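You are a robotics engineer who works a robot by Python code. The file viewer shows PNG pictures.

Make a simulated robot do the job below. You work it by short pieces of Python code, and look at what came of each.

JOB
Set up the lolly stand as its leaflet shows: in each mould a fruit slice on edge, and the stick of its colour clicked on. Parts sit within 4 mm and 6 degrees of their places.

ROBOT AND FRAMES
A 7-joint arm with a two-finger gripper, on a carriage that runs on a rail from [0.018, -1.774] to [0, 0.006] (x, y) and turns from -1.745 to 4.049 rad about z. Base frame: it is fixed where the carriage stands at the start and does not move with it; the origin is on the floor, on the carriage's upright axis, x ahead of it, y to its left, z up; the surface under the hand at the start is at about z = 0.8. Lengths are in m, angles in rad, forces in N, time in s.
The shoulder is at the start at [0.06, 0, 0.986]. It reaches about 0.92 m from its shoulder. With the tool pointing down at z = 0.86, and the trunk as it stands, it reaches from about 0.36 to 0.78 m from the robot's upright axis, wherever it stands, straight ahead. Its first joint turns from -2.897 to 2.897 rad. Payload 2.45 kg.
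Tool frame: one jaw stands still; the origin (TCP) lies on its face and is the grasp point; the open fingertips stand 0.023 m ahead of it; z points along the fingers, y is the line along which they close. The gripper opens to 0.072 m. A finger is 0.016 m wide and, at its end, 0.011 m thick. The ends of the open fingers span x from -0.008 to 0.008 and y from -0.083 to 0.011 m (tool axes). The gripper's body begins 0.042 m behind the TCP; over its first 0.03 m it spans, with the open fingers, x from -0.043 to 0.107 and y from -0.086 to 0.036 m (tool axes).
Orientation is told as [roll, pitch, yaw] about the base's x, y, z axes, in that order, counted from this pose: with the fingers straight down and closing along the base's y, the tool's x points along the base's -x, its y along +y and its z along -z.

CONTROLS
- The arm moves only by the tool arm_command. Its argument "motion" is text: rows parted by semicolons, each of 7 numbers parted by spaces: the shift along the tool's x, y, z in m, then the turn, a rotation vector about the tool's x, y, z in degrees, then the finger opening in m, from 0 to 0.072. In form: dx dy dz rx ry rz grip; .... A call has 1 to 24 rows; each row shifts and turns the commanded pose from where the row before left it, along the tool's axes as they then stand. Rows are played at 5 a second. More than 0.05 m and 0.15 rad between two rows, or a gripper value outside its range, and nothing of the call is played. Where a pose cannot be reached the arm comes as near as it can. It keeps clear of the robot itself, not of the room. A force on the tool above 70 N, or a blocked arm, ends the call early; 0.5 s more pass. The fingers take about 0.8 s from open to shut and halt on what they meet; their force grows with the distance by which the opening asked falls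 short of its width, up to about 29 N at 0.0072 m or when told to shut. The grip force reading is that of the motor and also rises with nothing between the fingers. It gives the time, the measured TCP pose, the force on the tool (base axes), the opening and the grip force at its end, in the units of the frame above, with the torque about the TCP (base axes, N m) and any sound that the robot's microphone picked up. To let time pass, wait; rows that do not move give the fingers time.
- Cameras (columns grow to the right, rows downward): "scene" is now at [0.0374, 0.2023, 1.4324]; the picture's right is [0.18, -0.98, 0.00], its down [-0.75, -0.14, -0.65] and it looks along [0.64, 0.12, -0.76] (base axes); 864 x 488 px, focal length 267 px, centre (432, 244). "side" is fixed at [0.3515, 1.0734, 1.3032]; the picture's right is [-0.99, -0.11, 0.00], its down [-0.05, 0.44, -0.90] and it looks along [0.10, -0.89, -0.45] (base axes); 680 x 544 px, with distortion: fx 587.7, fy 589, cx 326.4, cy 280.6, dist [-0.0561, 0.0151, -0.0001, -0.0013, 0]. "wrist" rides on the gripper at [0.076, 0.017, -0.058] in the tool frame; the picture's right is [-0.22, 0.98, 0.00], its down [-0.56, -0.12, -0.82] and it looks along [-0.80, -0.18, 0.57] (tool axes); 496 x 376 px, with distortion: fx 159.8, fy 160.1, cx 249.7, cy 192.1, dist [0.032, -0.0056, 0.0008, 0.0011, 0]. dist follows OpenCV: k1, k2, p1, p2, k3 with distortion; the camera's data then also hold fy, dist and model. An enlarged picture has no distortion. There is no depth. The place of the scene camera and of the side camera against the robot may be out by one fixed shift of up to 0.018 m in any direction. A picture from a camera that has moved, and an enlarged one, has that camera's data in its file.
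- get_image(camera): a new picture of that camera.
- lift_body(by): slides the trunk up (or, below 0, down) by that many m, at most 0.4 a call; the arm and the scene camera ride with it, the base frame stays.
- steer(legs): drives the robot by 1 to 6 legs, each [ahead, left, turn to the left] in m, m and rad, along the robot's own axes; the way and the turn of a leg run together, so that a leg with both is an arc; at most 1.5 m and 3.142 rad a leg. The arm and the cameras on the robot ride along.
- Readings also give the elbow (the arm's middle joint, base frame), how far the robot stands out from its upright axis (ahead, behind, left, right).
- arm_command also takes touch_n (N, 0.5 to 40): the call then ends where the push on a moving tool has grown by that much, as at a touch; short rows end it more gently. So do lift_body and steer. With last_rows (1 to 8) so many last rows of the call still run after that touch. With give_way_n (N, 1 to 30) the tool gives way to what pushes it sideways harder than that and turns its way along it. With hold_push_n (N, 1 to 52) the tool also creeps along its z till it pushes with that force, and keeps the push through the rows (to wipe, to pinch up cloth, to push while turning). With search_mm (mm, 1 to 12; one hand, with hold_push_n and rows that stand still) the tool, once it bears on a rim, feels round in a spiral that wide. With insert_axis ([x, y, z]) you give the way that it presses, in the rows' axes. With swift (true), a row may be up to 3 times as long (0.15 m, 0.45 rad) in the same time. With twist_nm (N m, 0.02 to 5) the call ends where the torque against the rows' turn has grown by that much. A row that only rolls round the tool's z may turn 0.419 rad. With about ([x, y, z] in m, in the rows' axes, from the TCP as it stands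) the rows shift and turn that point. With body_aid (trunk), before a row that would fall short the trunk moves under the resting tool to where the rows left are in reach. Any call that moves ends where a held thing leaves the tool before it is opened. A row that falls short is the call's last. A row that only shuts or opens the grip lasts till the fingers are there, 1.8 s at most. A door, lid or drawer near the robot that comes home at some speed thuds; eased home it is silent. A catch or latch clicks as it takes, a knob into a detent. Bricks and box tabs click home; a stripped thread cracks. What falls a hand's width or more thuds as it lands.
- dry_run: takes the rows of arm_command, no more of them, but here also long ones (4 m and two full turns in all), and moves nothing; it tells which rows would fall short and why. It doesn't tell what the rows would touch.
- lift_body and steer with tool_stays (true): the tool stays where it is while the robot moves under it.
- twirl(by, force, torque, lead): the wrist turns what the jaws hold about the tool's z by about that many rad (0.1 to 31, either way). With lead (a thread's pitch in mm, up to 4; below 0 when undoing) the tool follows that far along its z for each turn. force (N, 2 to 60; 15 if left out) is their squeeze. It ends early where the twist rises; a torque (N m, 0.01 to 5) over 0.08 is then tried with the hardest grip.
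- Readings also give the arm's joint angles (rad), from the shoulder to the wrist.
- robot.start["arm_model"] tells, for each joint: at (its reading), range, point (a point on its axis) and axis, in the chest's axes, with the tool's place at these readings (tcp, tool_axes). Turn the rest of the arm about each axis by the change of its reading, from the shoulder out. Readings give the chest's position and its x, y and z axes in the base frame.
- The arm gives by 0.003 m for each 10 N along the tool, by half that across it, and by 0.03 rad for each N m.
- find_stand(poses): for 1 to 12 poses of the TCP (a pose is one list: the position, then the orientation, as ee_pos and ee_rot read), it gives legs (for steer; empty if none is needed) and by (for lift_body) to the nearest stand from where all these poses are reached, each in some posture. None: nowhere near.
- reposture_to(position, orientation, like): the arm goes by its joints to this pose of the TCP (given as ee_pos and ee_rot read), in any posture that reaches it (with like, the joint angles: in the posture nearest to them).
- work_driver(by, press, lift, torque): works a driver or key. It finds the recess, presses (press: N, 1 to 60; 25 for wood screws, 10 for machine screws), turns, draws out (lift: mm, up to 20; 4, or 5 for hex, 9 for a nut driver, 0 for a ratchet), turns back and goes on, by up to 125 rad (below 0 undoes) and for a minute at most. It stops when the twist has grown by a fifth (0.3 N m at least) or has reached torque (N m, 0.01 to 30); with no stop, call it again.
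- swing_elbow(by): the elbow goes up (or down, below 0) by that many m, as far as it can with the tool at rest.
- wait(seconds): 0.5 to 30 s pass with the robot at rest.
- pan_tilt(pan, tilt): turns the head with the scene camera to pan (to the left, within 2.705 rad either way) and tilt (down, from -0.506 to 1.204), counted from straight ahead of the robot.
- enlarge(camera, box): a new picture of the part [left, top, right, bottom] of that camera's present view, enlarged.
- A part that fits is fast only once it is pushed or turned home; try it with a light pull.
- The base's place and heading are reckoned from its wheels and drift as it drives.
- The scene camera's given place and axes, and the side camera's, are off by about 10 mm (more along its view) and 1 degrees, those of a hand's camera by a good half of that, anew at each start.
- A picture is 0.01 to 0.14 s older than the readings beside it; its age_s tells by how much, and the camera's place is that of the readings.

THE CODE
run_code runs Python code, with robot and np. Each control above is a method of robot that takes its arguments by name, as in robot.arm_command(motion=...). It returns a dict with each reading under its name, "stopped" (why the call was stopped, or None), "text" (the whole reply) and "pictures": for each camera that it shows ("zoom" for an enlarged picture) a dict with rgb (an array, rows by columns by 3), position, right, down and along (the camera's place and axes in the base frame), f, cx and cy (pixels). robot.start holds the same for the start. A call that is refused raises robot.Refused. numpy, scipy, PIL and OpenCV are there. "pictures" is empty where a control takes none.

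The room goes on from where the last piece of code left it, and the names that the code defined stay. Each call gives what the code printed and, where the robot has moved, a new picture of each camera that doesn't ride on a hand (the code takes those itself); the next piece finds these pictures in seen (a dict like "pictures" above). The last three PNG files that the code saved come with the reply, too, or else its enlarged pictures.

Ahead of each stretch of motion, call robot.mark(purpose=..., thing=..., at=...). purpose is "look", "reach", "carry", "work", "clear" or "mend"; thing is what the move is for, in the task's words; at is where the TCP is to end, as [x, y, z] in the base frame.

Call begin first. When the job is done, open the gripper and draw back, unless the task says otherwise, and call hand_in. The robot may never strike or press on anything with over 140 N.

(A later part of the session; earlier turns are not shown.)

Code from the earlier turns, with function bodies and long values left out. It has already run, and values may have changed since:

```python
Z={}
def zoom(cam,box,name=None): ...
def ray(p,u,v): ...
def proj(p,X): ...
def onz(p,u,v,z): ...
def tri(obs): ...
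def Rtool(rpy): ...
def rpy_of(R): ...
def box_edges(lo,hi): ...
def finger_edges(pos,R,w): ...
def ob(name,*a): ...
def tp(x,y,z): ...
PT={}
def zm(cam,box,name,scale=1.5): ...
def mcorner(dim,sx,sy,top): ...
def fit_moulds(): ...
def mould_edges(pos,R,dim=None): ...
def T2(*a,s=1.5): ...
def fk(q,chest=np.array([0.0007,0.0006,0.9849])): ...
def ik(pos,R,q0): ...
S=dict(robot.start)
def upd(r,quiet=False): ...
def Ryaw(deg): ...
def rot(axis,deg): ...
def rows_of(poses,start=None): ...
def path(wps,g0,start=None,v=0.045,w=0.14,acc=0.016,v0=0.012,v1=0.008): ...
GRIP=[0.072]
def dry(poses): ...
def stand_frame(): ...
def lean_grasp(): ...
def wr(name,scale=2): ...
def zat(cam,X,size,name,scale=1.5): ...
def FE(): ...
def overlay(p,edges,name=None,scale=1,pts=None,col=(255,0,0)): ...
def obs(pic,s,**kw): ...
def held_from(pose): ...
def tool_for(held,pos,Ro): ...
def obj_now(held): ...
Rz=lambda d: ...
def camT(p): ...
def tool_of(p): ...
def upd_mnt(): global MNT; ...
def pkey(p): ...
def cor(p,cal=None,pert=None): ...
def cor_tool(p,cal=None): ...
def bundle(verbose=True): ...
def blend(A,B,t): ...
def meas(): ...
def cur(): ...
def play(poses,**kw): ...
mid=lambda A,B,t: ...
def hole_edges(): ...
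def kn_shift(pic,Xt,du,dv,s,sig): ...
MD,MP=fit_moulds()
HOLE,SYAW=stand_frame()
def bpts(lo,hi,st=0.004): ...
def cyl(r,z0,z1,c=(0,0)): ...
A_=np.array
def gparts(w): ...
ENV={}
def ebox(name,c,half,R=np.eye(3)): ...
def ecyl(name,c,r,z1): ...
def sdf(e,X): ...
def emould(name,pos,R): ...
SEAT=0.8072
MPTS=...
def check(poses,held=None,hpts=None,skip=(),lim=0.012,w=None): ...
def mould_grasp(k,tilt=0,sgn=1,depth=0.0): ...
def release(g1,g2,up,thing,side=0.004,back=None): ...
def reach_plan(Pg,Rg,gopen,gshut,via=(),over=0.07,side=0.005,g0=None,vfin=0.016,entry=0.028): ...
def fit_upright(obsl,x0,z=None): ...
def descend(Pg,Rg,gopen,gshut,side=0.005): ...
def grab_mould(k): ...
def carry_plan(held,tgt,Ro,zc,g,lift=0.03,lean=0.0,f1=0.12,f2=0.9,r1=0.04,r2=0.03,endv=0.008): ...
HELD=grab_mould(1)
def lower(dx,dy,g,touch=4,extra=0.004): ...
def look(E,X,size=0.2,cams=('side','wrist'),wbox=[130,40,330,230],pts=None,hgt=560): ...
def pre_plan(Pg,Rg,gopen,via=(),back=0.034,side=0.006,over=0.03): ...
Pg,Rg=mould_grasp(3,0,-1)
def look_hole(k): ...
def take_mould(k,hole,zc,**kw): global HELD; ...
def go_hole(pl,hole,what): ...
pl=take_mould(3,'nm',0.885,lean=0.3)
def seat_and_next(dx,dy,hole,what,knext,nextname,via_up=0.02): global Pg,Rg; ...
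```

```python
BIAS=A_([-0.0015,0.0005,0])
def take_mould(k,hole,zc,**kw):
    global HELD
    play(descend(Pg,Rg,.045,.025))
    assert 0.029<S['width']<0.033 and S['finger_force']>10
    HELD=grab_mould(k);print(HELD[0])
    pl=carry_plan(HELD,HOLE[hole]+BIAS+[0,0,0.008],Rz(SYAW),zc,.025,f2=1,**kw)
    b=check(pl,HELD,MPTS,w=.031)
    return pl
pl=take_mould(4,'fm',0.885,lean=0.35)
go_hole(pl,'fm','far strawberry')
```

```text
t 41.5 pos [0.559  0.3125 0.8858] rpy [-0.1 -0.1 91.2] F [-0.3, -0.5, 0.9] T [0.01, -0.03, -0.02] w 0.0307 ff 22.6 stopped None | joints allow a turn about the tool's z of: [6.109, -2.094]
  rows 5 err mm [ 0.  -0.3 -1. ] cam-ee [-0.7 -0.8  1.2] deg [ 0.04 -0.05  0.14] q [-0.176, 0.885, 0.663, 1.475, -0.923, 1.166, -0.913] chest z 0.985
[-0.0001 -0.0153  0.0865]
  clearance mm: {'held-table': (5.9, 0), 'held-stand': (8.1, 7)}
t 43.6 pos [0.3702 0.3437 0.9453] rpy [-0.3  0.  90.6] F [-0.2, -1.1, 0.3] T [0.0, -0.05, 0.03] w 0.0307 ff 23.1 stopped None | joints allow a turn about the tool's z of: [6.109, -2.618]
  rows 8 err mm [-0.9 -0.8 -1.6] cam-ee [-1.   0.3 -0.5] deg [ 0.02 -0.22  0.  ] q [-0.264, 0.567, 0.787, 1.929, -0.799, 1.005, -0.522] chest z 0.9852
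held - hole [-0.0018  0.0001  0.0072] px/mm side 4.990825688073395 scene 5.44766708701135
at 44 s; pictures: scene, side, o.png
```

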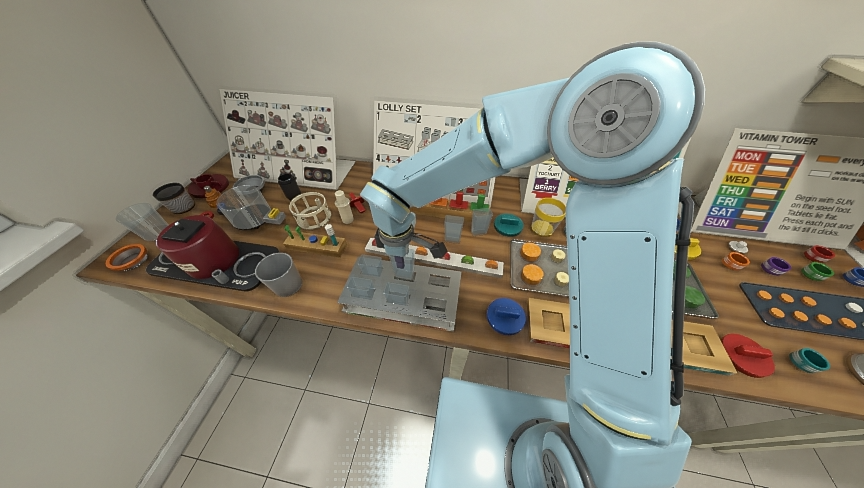

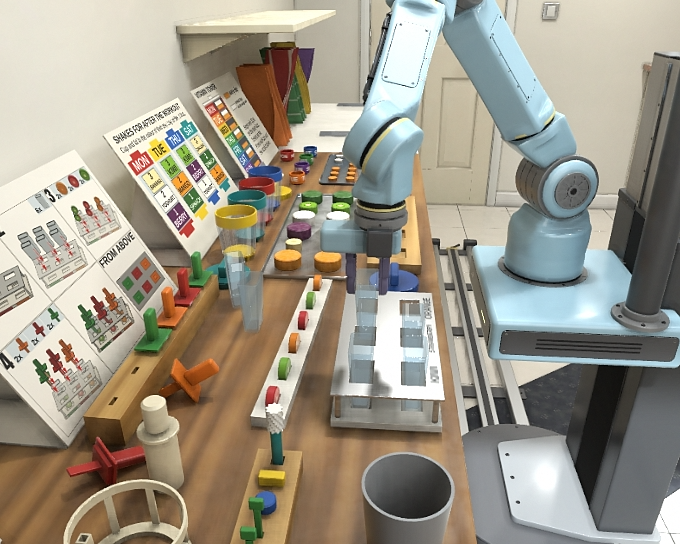

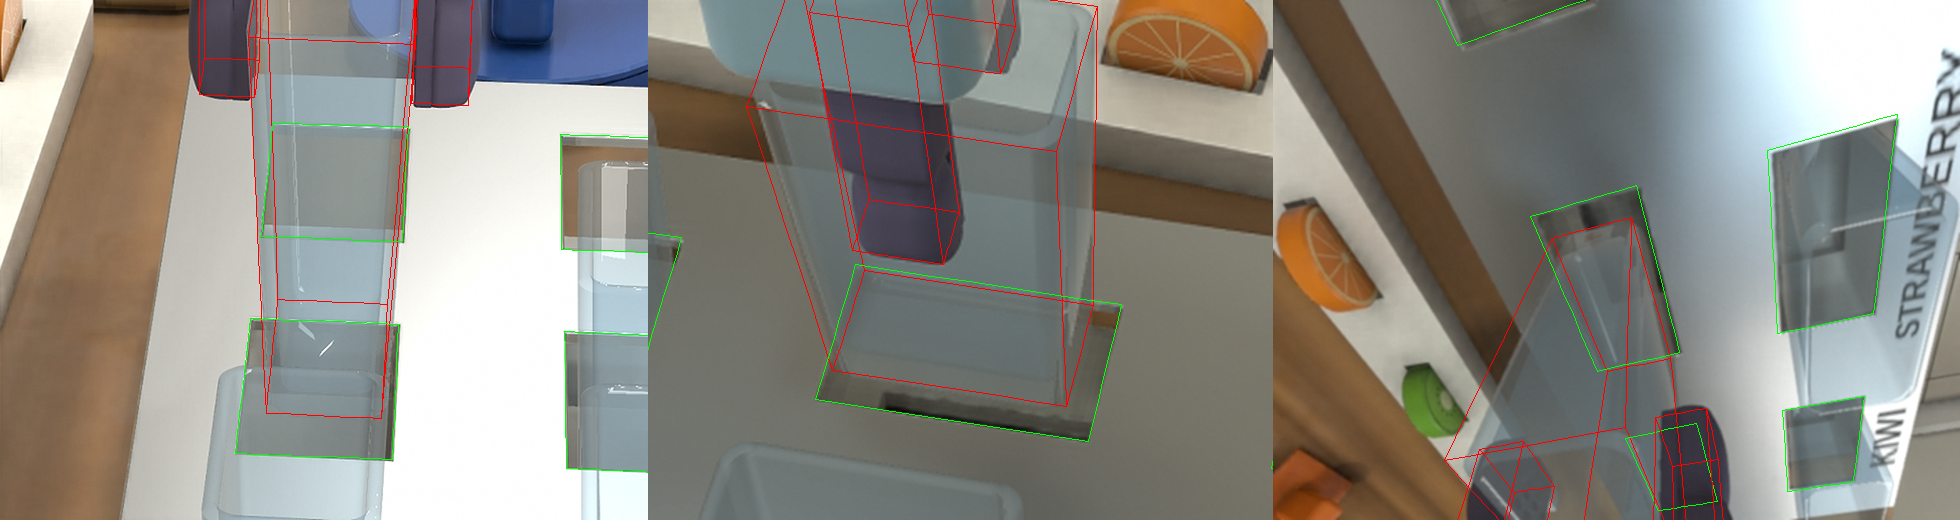

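```python
seat_and_next(0.0011,0.0003,'fm','the fourth mould',5,'the fifth mould')
```

```text
t 46.6 pos [0.3715 0.3453 0.894 ] rpy [-0.3  0.  90.6] F [0.4, 0.0, 0.5] T [-0.02, -0.05, 0.02] w 0.0307 ff 22.6 stopped stopped in row 6: the force on the tool changed by as much as was asked; the commanded pose now lies on the row's line, as far along as the tool got | joints allow a turn about the tool's z of: [6.109, -2.793] stopped in row 6: the force on the tool changed by as much as was asked; the commanded pose now lies on the row's line, as far along as the tool got
  rows 6 err mm [0.1 0.  4.4] cam-ee [-0.4 -1.5  0.1] deg [-0.02 -0.14  0.11] q [-0.319, 0.649, 0.712, 1.967, -0.853, 0.874, -0.407] chest z 0.9851
bottom at [0.387  0.3448 0.8076]
t 48.1 pos [0.3678 0.3442 0.9327] rpy [ 0.2 -0.1 90.6] F [0.2, 0.0, -0.2] T [0.0, -0.02, 0.01] w 0.0403 ff 0.0 stopped None | joints allow a turn about the tool's z of: [6.109, -2.793]
  rows 4 err mm [ 0.1 -0.5 -1.9] cam-ee [-1.  -0.5 -1.1] deg [ 0.03  0.44 -0.1 ] q [-0.281, 0.583, 0.766, 1.944, -0.798, 0.97, -0.497] chest z 0.9851
  clearance mm: {}
t 50.1 pos [0.5531 0.2453 0.9223] rpy [-0.2  0.3 90. ] F [0.1, -0.6, 0.8] T [-0.03, 0.04, 0.01] w 0.0459 ff 0.0 stopped None | joints allow a turn about the tool's z of: [6.283, -2.094]
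  rows 7 err mm [-0.5 -0.5  0.3] cam-ee [-0.2 -0.3 -1.2] deg [-0.31 -0.18 -0.38] q [-0.03, 0.761, 0.691, 1.614, -0.88, 1.145, -0.972] chest z 0.9853
at 50 s; pictures: scene, side, o.png
```

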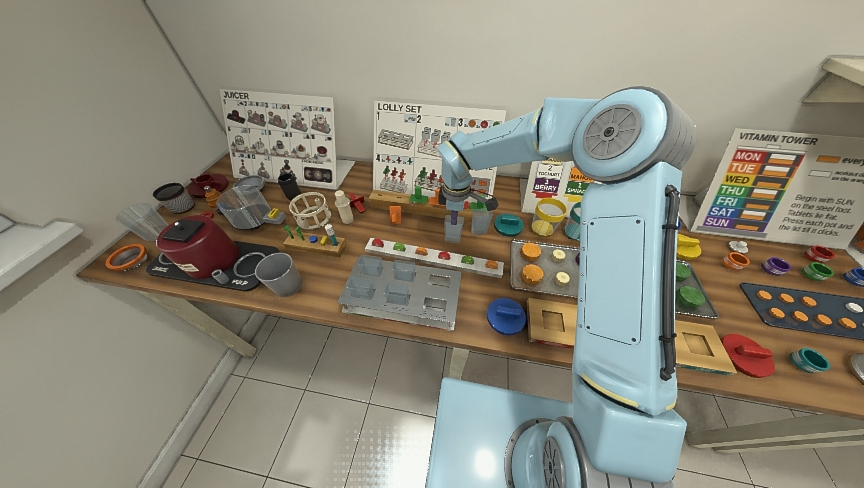

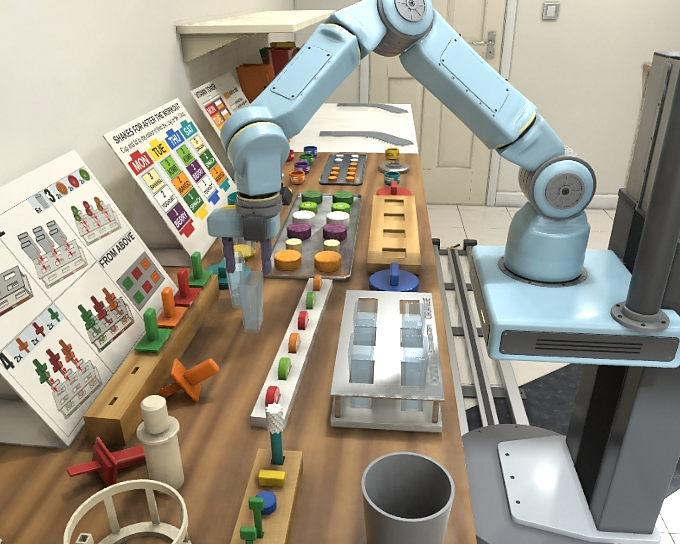

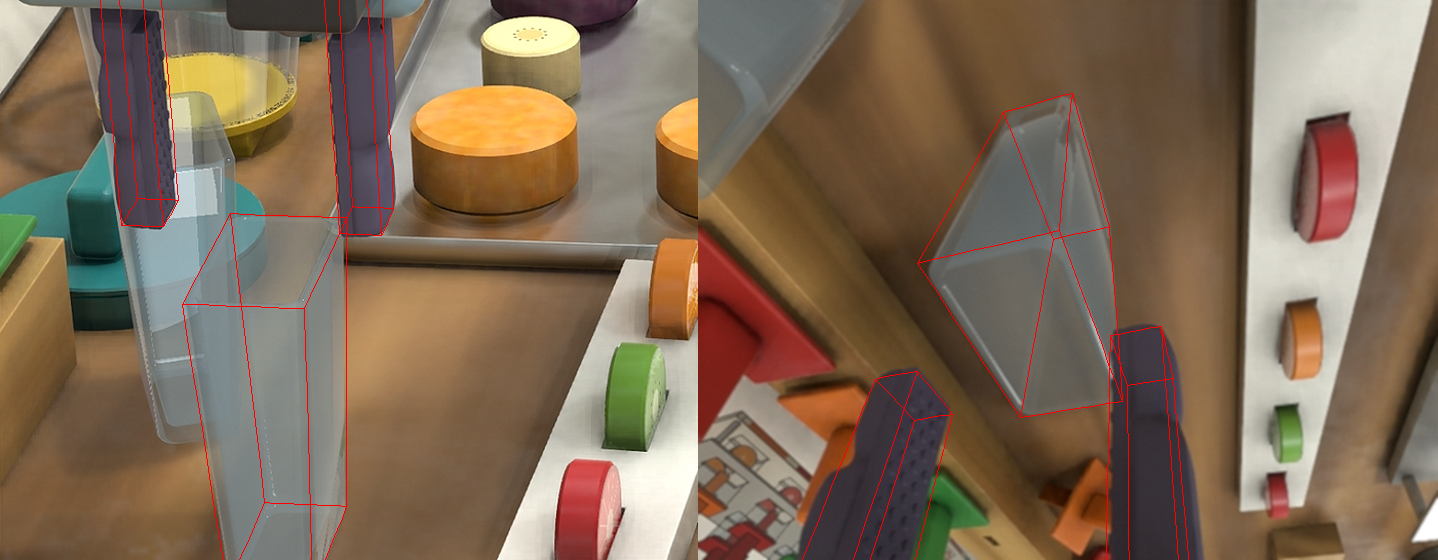

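```python
BIAS=A_([-0.001,0.0005,0])
pl=take_mould(5,'nr',0.885,lean=0.3)
t=robot.dry_run(motion='; '.join(rows_of(pl+[(pl[-1][0]-[0,0,.055],pl[-1][1],.025)])))['text'];print(t)
assert 'every row is in reach' in t
go_hole(pl,'nr','near orange')
```

```text
t 51.8 pos [0.5605 0.2462 0.8866] rpy [-0.2  0.  90.6] F [0.0, -0.5, 0.3] T [0.01, -0.01, 0.01] w 0.0311 ff 22.5 stopped None | joints allow a turn about the tool's z of: [6.283, -2.094]
  rows 5 err mm [ 1.2  0.3 -0.6] cam-ee [-0.5 -0.4  0.4] deg [ 0.04 -0.17  0.13] q [-0.045, 0.822, 0.663, 1.613, -0.894, 1.077, -0.942] chest z 0.9853
[ 0.0002 -0.0155  0.0867]
  clearance mm: {'held-table': (6.2, 0), 'held-stand': (8.1, 8)}
every row is in reach
t 54.1 pos [0.3069 0.2561 0.9476] rpy [ 0.1  0.  90.6] F [0.0, 0.6, -0.8] T [0.02, 0.04, -0.03] w 0.0301 ff 22.0 stopped None | joints allow a turn about the tool's z of: [6.283, -2.793]
  rows 9 err mm [0.4 0.1 1.5] cam-ee [-1.2  0.6  1.4] deg [0.01 0.12 0.01] q [-0.065, 0.351, 0.881, 2.271, -0.635, 0.801, -0.536] chest z 0.9854
held - hole [-0.0009  0.0005  0.0087] px/mm side 4.990825688073395 scene 5.44766708701135
at 54 s; pictures: scene, side, o.png
```

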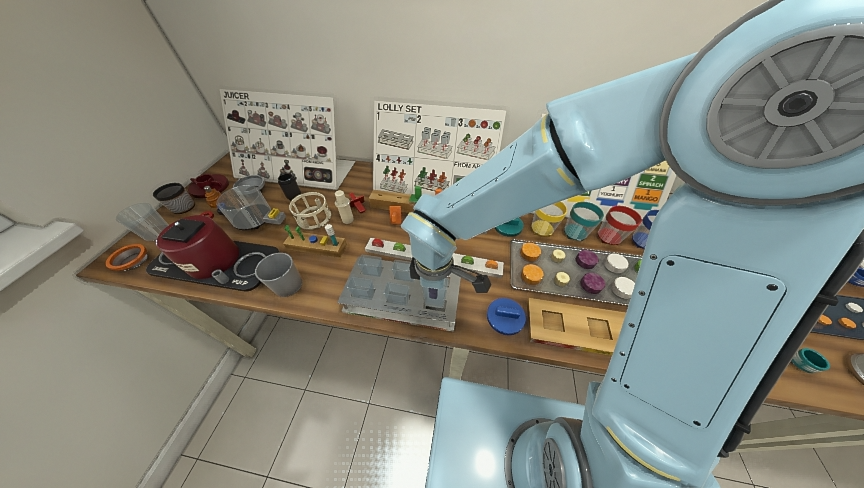

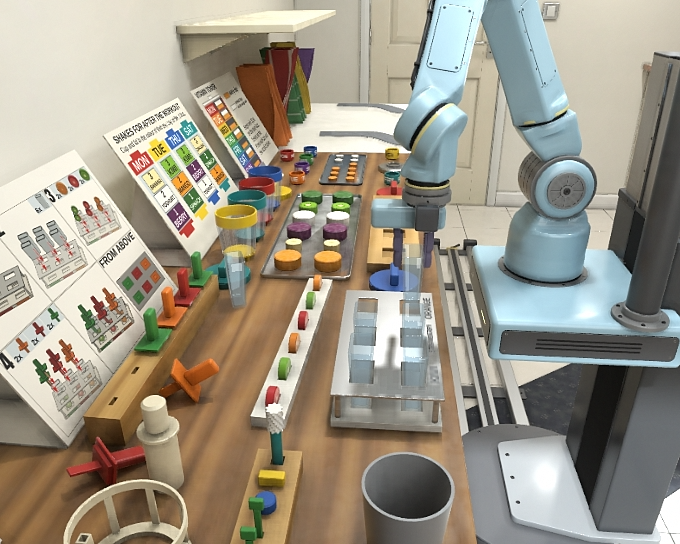

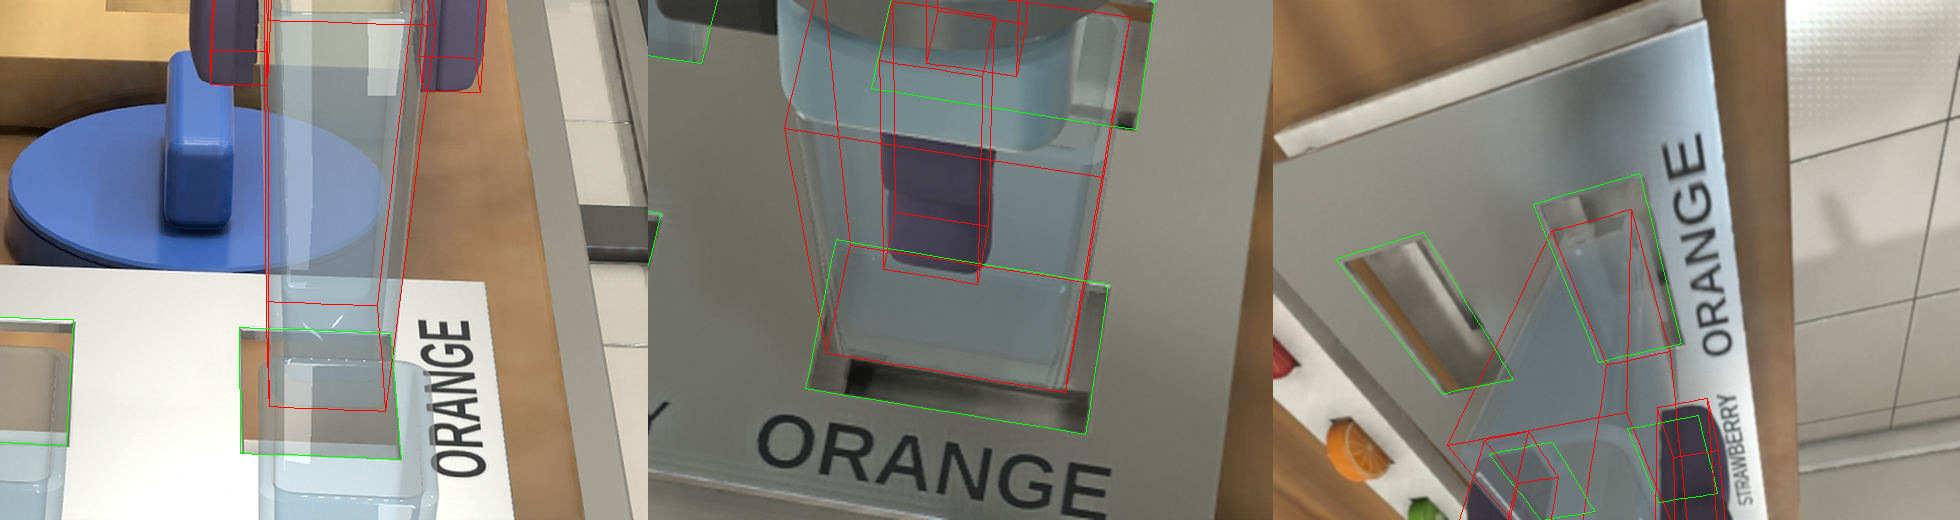

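```python
seat_and_next(-0.0003,0.0,'nr','the fifth mould',6,'the sixth mould')
```

```text
t 57.1 pos [0.3074 0.2572 0.8953] rpy [ 0.   0.  90.6] F [0.2, -0.2, 0.3] T [-0.02, -0.03, 0.03] w 0.031 ff 22.7 stopped stopped in row 6: the force on the tool changed by as much as was asked; the commanded pose now lies on the row's line, as far along as the tool got | joints allow a turn about the tool's z of: [6.283, -2.967] stopped in row 6: the force on the tool changed by as much as was asked; the commanded pose now lies on the row's line, as far along as the tool got
  rows 6 err mm [ 0.9 -0.2  4.7] cam-ee [-1.3 -2.  -1.3] deg [ 0.02 -0.02 -0.02] q [-0.204, 0.459, 0.733, 2.327, -0.766, 0.634, -0.328] chest z 0.9853
bottom at [0.3222 0.2562 0.8079]
t 58.6 pos [0.3003 0.2561 0.9346] rpy [-0.1  0.  90.6] F [-0.1, -1.2, 0.1] T [0.0, 0.0, 0.0] w 0.0406 ff 0.0 stopped None | joints allow a turn about the tool's z of: [5.236, -2.967]
  rows 4 err mm [-2.4 -0.   0.3] cam-ee [ 0.1 -0.   0.7] deg [-0.04 -0.09  0.03] q [-0.108, 0.365, 0.846, 2.302, -0.654, 0.747, -0.478] chest z 0.9853
  clearance mm: {}
t 61.1 pos [0.6025 0.16   0.921 ] rpy [  0.1  -0.3 112.6] F [-1.1, -1.2, -0.6] T [0.02, 0.01, -0.01] w 0.0457 ff 0.1 stopped None | joints allow a turn about the tool's z of: [6.283, -1.571]
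  rows 10 err mm [-0.4  0.1 -0.4] cam-ee [-2.6  0.1  0. ] deg [0.2  0.26 0.11] q [0.155, 0.806, 0.731, 1.553, -0.925, 1.199, -1.552] chest z 0.985
at 61 s; pictures: scene, side, o.png
```

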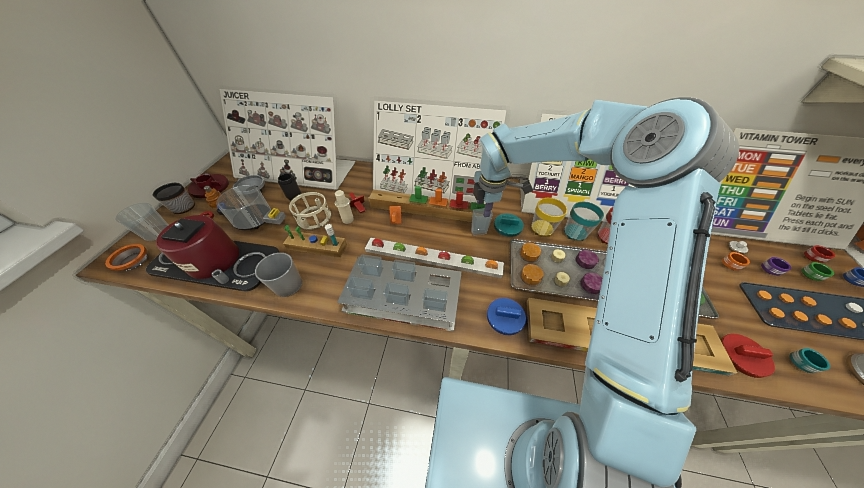

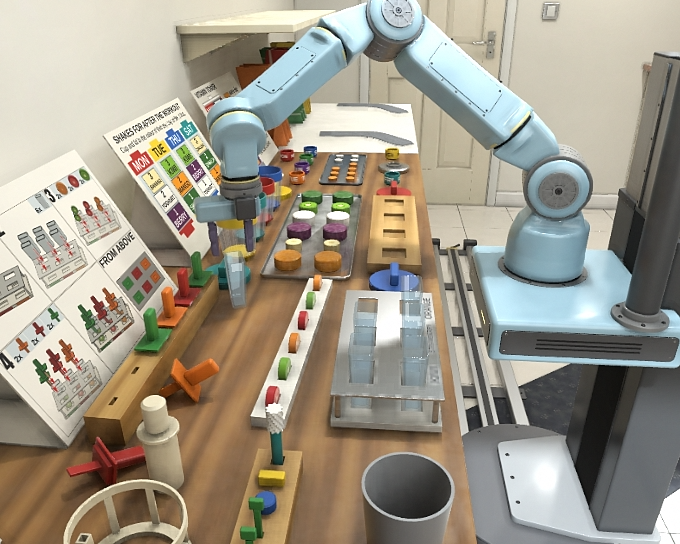

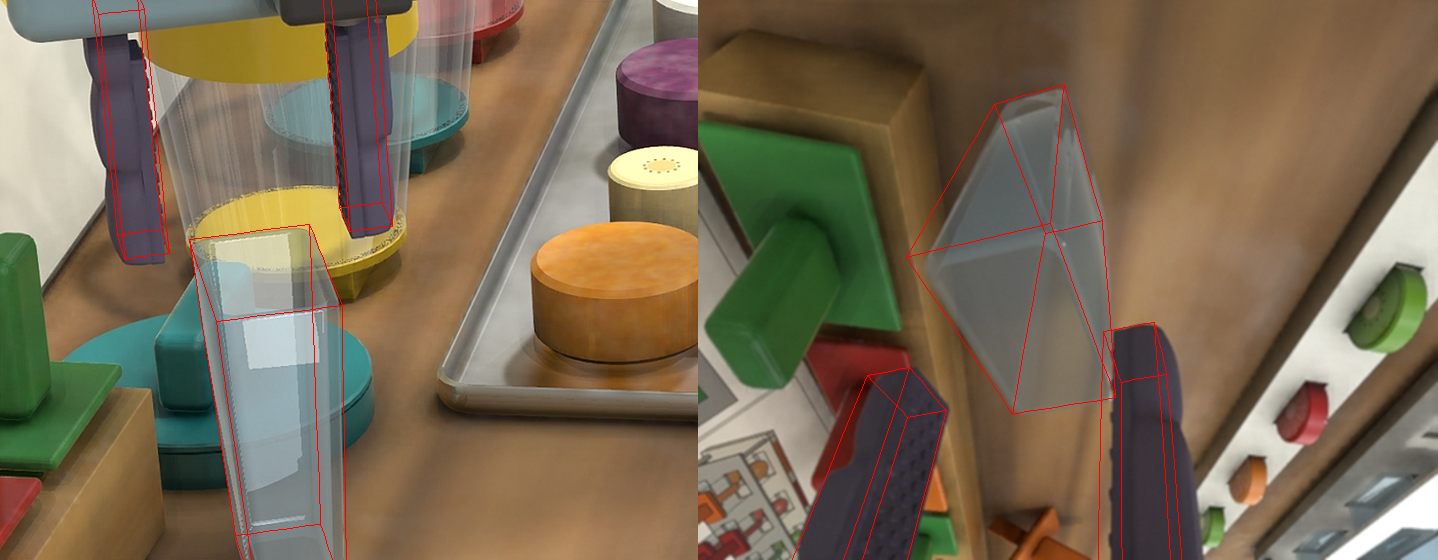

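```python
pl=take_mould(6,'fr',0.885,lean=0.3,f1=0.3)
go_hole(pl,'fr','far orange')
```

```text
t 62.9 pos [0.6076 0.1633 0.8858] rpy [  0.2   0.1 112.6] F [0.1, -0.9, 0.0] T [-0.02, -0.02, -0.05] w 0.0308 ff 22.8 stopped None | joints allow a turn about the tool's z of: [6.283, -1.571]
  rows 5 err mm [ 0.6  1.2 -1.7] cam-ee [-0.4 -0.1 -0.2] deg [-0.18  0.13  0.09] q [0.129, 0.864, 0.698, 1.548, -0.946, 1.138, -1.508] chest z 0.985
[ 0.0004 -0.0154  0.0861]
  clearance mm: {'held-table': (6.2, 0), 'held-stand': (8.1, 8)}
t 65.1 pos [0.3733 0.2573 0.9439] rpy [-0.2  0.2 90.6] F [-0.8, 0.4, 0.0] T [0.0, 0.01, -0.03] w 0.0308 ff 22.3 stopped None | joints allow a turn about the tool's z of: [6.283, -2.618]
  rows 9 err mm [ 0.3 -0.2 -2.3] cam-ee [-2.1 -0.4  0.1] deg [-0.21 -0.18  0.06] q [-0.065, 0.445, 0.791, 2.124, -0.702, 0.878, -0.651] chest z 0.9849
held - hole [-0.0007  0.0003  0.0069] px/mm side 4.990825688073395 scene 5.44766708701135
at 65 s; pictures: scene, side, o.png
```

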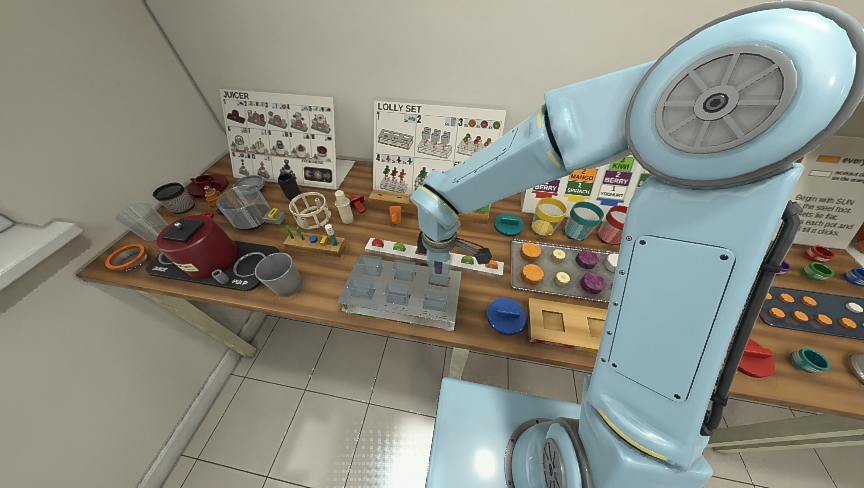

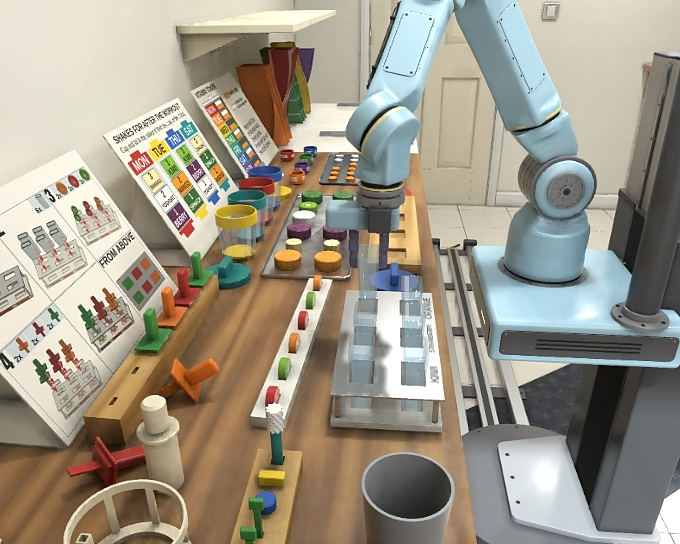

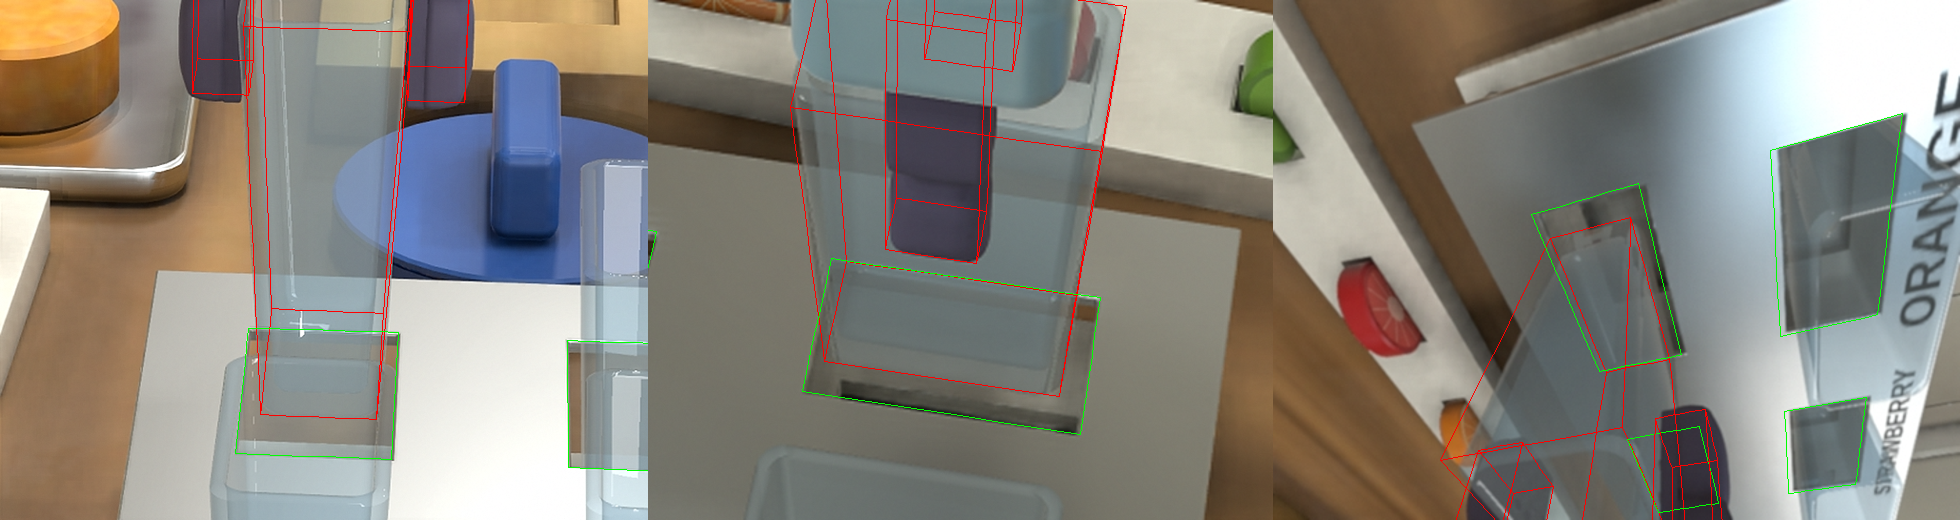

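```python
seat_and_next(0.0002,0.0,'fr','the sixth mould',None,None)
d=PT['sl1a']-PT['sl6b'];RYAW=np.degrees(np.arctan2(-d[0],d[1]));ex=Rz(RYAW)[:,0]
SL={}
for k in range(1,7):
    m=(PT['sl%da'%k]+PT['sl%db'%k])/2
    if k<6: c=PT['c%d'%k]
    else:
        o,dd=ray(cor(Z['f2']),994/1.5,453/1.5);c=o+dd*((m+ex*0.0006-o)@ex)/(dd@ex)
    print(k,c,'off slot',Rz(RYAW).T@(c-m))
    c=c+ex*((m-c)@ex+0.0063);c[2]=0.8185;SL[k]=c;ebox('s%d'%k,c,[.0057,.017,.017],Rz(RYAW))
print(RYAW,SL)
def disc_edges(c,R,r=0.017,t=0.0115):
    E=[];a=np.linspace(0,2*np.pi,21)
    for s in(-1,1):
        P=[c+R@[s*t/2,r*np.cos(x),r*np.sin(x)] for x in a];E+=list(zip(P[:-1],P[1:]))
    return E
def slice_grasp(k):
    R=Ryaw(90+RYAW);return SL[k]+[0,0,0.0065+0.023]+R[:,1]*0.0055,R
Pg,Rg=slice_grasp(6)
def to_slice(k,name):
    global Pg,Rg
    Pg,Rg=slice_grasp(k);p,R=cur()
    pre=Pg+[0,0,0.022]+Rg[:,1]*0.006
    d=pre-p;d[2]=0
    top=max(p[2]+0.006,0.935)
    wps=[]
    if p[2]<0.93: wps.append((A_([p[0],p[1],0.935])+d*0.08,R,.022,0.012))
    wps+=[(A_([pre[0],pre[1],top])-d*0.12,Rg,.026,0.035),(pre,Rg,.026)]
    pl=path(wps,GRIP[0],v1=0.012);check(pl,lim=0.008)
    robot.mark(purpose='reach',thing=name,at=Pg.tolist());play(pl)
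    look(disc_edges(SL[k],Rz(RYAW))+FE(),SL[k]+[0,0,.02],0.13,hgt=500)
to_slice(6,'an orange slice')
```

```text
t 68.2 pos [0.3731 0.2579 0.8928] rpy [-0.3  0.2 90.7] F [-0.1, -0.2, 1.4] T [0.02, -0.03, 0.01] w 0.0308 ff 22.7 stopped stopped in row 6: the force on the tool changed by as much as was asked; the commanded pose now lies on the row's line, as far along as the tool got | joints allow a turn about the tool's z of: [6.283, -2.793] stopped in row 6: the force on the tool changed by as much as was asked; the commanded pose now lies on the row's line, as far along as the tool got
  rows 6 err mm [0.9 0.5 3. ] cam-ee [ 0.2 -0.4 -1.1] deg [-0.08 -0.23  0.09] q [-0.134, 0.546, 0.714, 2.171, -0.813, 0.738, -0.478] chest z 0.9851
bottom at [0.3891 0.2572 0.8062]
t 69.7 pos [0.3707 0.258  0.9327] rpy [-0.3  0.2 90.7] F [1.0, -0.5, -0.5] T [0.0, 0.0, 0.01] w 0.0407 ff 0.0 stopped None | joints allow a turn about the tool's z of: [6.283, -2.618]
  rows 4 err mm [1.6 0.4 1. ] cam-ee [-0.2  0.5  0.9] deg [ 0.06 -0.02 -0.03] q [-0.07, 0.466, 0.792, 2.143, -0.735, 0.845, -0.599] chest z 0.9851
1 [0.4929 0.4602 0.8198] off slot [-0.0008 -0.0001  0.0046]
2 [0.491  0.3934 0.8202] off slot [0.0004 0.0001 0.005 ]
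3 [0.4878 0.3265 0.8199] off slot [0.0006 0.0001 0.0047]
4 [0.4846 0.2597 0.8201] off slot [0.0006 0.0002 0.0049]
5 [0.4814 0.1927 0.8199] off slot [0.0006 0.0001 0.0048]
6 [0.478  0.126  0.8198] off slot [0.0006 0.     0.0047]
-2.7945037754436974 {1: array([0.5   , 0.4599, 0.8185]), 2: array([0.4969, 0.3931, 0.8185]), 3: array([0.4935, 0.3262, 0.8185]), 4: array([0.4903, 0.2594, 0.8185]), 5: array([0.4871, 0.1924, 0.8185]), 6: array([0.4837, 0.1257, 0.8185])}
  clearance mm: {}
t 71.8 pos [0.4706 0.1231 0.87  ] rpy [ 0.1 -0.2 87.3] F [-0.8, -0.8, 0.2] T [-0.04, -0.02, -0.01] w 0.0257 ff 0.0 stopped None | joints allow a turn about the tool's z of: [6.283, -2.443]
  rows 7 err mm [-1.9 -3.  -0.1] cam-ee [-0.6  0.3 -0.2] deg [0.17 0.12 0.04] q [0.19, 0.616, 0.63, 2.107, -0.81, 0.71, -0.822] chest z 0.9851
at 72 s; pictures: scene, side, o.png
```

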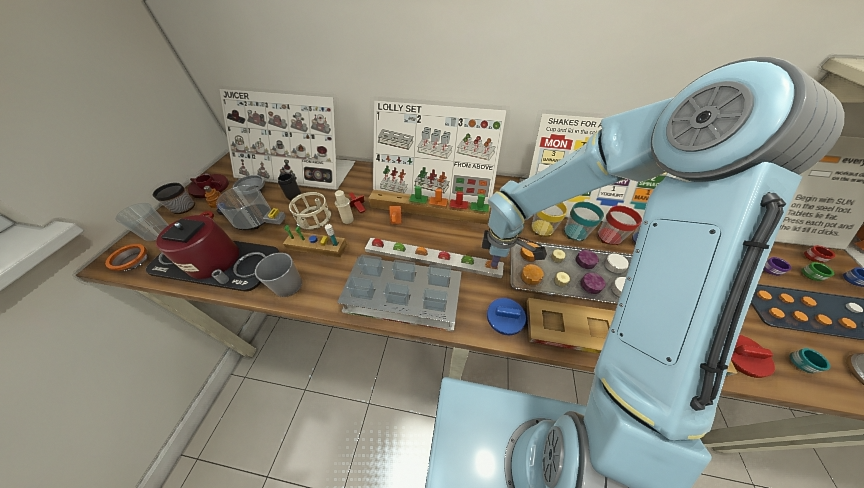

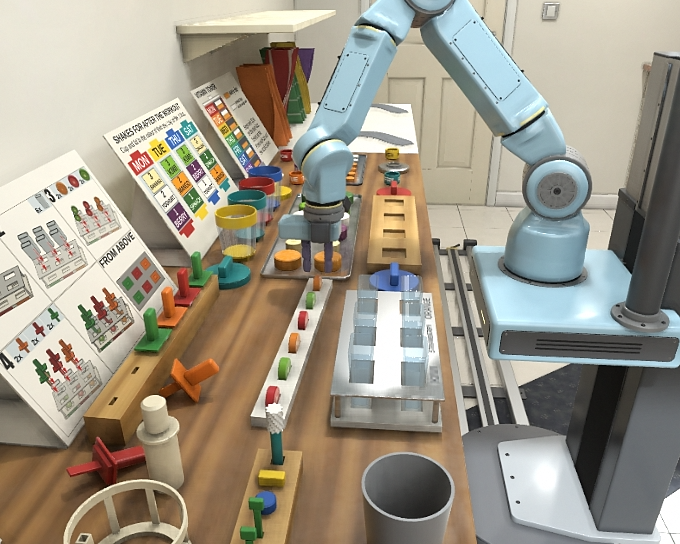

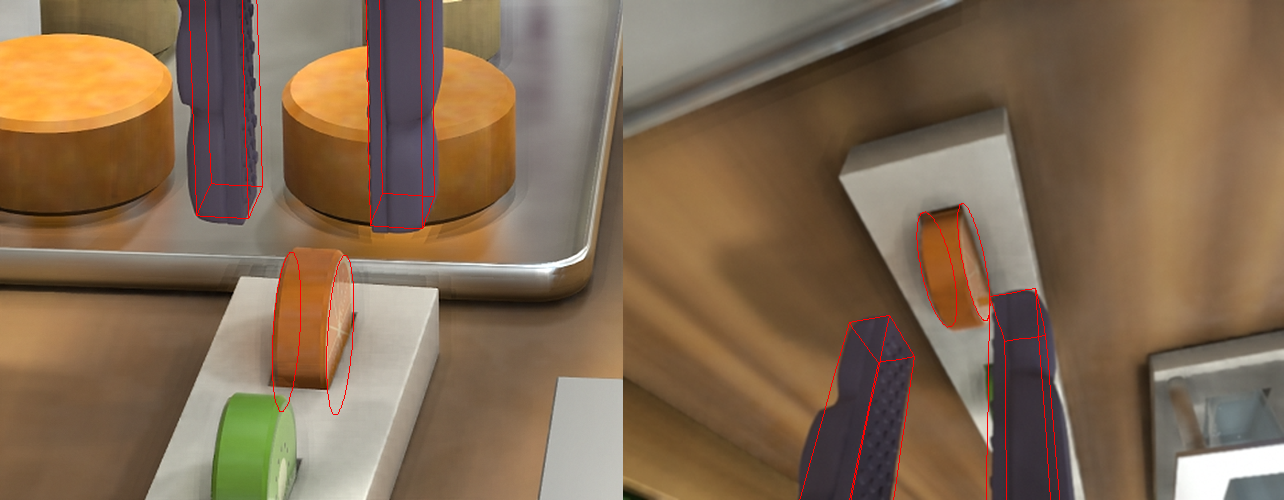

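```python
for k in SL: SL[k][2]=0.820;ebox('s%d'%k,SL[k],[.0057,.017,.017],Rz(RYAW))
RIM=SEAT+MD[4]+0.0003
DPTS=A_([[s*.0057,.017*np.cos(a),.017*np.sin(a)] for s in(-1,1) for a in np.linspace(0,2*np.pi,16,endpoint=False)])
GS=0.0085
def take_slice(k,hole,what):
    global HELD
    Pg,Rg=slice_grasp(k)
    play(descend(Pg,Rg,.025,GS))
    assert 0.0095<S['width']<0.0135 and S['finger_force']>4
    t,Rh=held_from((SL[k],Rz(RYAW)));t[1]=-S['width']/2;HELD=(t,Ryaw(90).T);ENV.pop('s%d'%k)
    tgt=A_([*(HOLE[hole]+BIAS*0.7)[:2],RIM+0.0025-(t[2]-0.023)])
    p,R=cur();Pt,Rt=tool_for(HELD,tgt,Rz(SYAW));d=Pt-p;d[2]=0
    zc=RIM+0.017+t[2]+0.016
    pl=path([(p+[0,0,0.025],R,GS,0.006,0.03),(A_([p[0],p[1],zc])+d*min(0.3,0.03/np.linalg.norm(d)),mid(R,Rt,.3),GS,0.03),(A_([Pt[0],Pt[1],zc]),Rt,GS,0.012),(Pt,Rt,GS,0,0.018)],GS)
    check(pl[:-2],HELD,DPTS,w=.0115,lim=0.008)
    robot.mark(purpose='carry',thing=what,at=Pt.tolist());play(pl)
    look(disc_edges(*obj_now(HELD))+FE()+[(a,b,(0,255,0)) for a,b in mould_edges(A_([*HOLE[hole][:2],SEAT]),Rz(SYAW))],A_([*HOLE[hole][:2],RIM]),0.11,cams=('side','scene','wrist'),wbox=[150,60,330,220],hgt=480)
take_slice(6,'nr','the orange slice into the near orange mould')
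```

```text
t 73.1 pos [0.478  0.127  0.8483] rpy [ 0.1 -0.1 87.3] F [0.0, -0.5, -0.4] T [-0.01, 0.02, 0.03] w 0.0103 ff 5.8 stopped None | joints allow a turn about the tool's z of: [6.283, -2.443]
  rows 4 err mm [ 0.1  1.1 -1.3] cam-ee [-0.2  0.1 -0.1] deg [ 0.09  0.15 -0.01] q [0.164, 0.67, 0.604, 2.087, -0.857, 0.684, -0.771] chest z 0.9853
  clearance mm: {'held-slicerack': (-5.6, 0)}
t 75.6 pos [0.3152 0.2567 0.9203] rpy [ 0.3  0.1 90.5] F [-0.2, -0.1, -0.9] T [-0.01, 0.01, 0.02] w 0.0103 ff 5.4 stopped None | joints allow a turn about the tool's z of: [6.283, -2.967]
  rows 10 err mm [-1.5  0.5  1.3] cam-ee [-0.3  0.9  0. ] deg [-0.17  0.31 -0.04] q [-0.124, 0.422, 0.808, 2.279, -0.712, 0.737, -0.45] chest z 0.9849
at 76 s; pictures: scene, side, o.png
```

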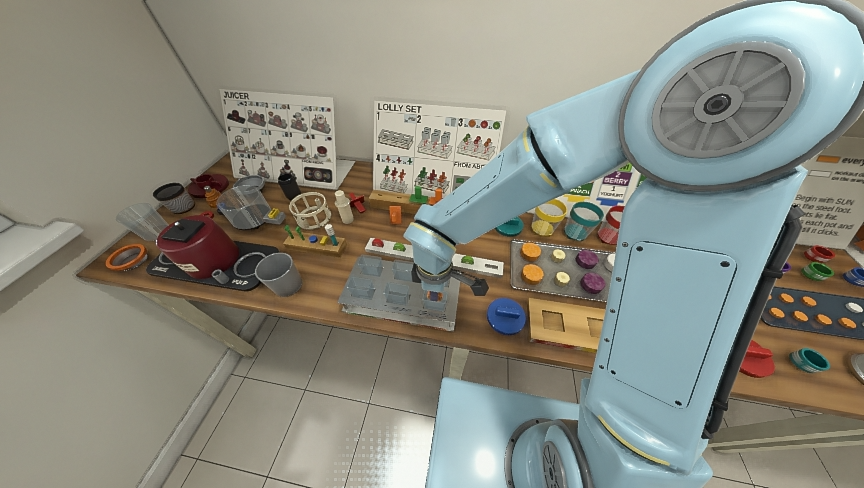

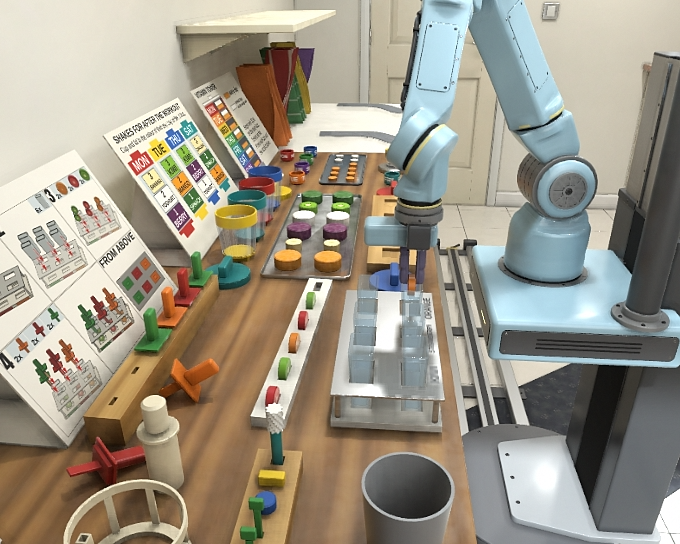

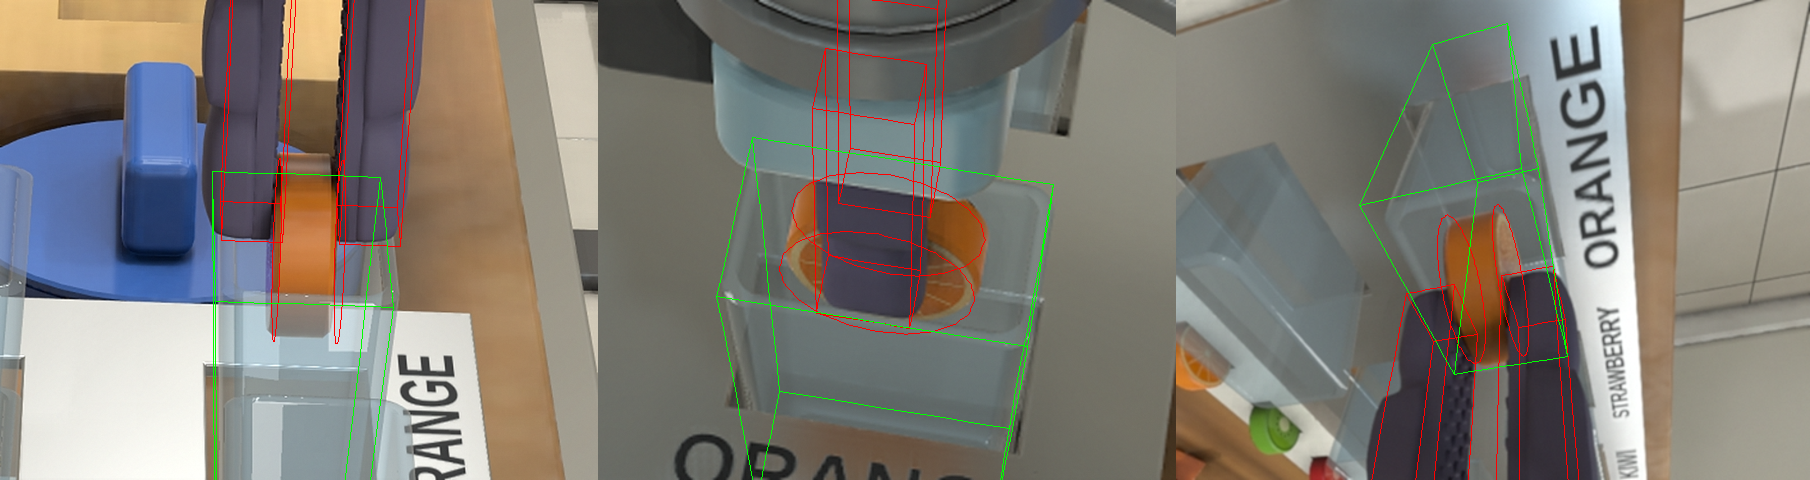

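```python
def drop(hole,what,show=True):
    p,R=cur()
    robot.mark(purpose='clear',thing=what,at=(p+[0,0,0.016]).tolist())
    play([(p,R,.017),(p+[0,0,0.005],R,.019),(p+[0,0,0.016],R,.021)])
    if show: look_slice(hole)
def look_slice(hole):
    c=A_([*HOLE[hole][:2],SEAT+0.003+0.017])
    look(disc_edges(c,Rz(SYAW)),c+[0,0,.02],0.11,cams=('side','scene','wrist'),wbox=[150,20,330,190],hgt=480)
drop('nr','the orange slice')
```

```text
t 76.9 pos [0.3165 0.2564 0.9369] rpy [ 0.3  0.1 90.5] F [1.0, 0.7, -0.2] T [-0.01, 0.02, 0.0] w 0.0205 ff 0.1 stopped None | joints allow a turn about the tool's z of: [6.283, -2.793]
  rows 3 err mm [ 0.8 -0.4  1.4] cam-ee [0.2 0.3 0.3] deg [-0.03  0.15 -0.06] q [-0.089, 0.391, 0.845, 2.258, -0.674, 0.785, -0.511] chest z 0.9849
at 77 s; pictures: scene, side, o.png
```

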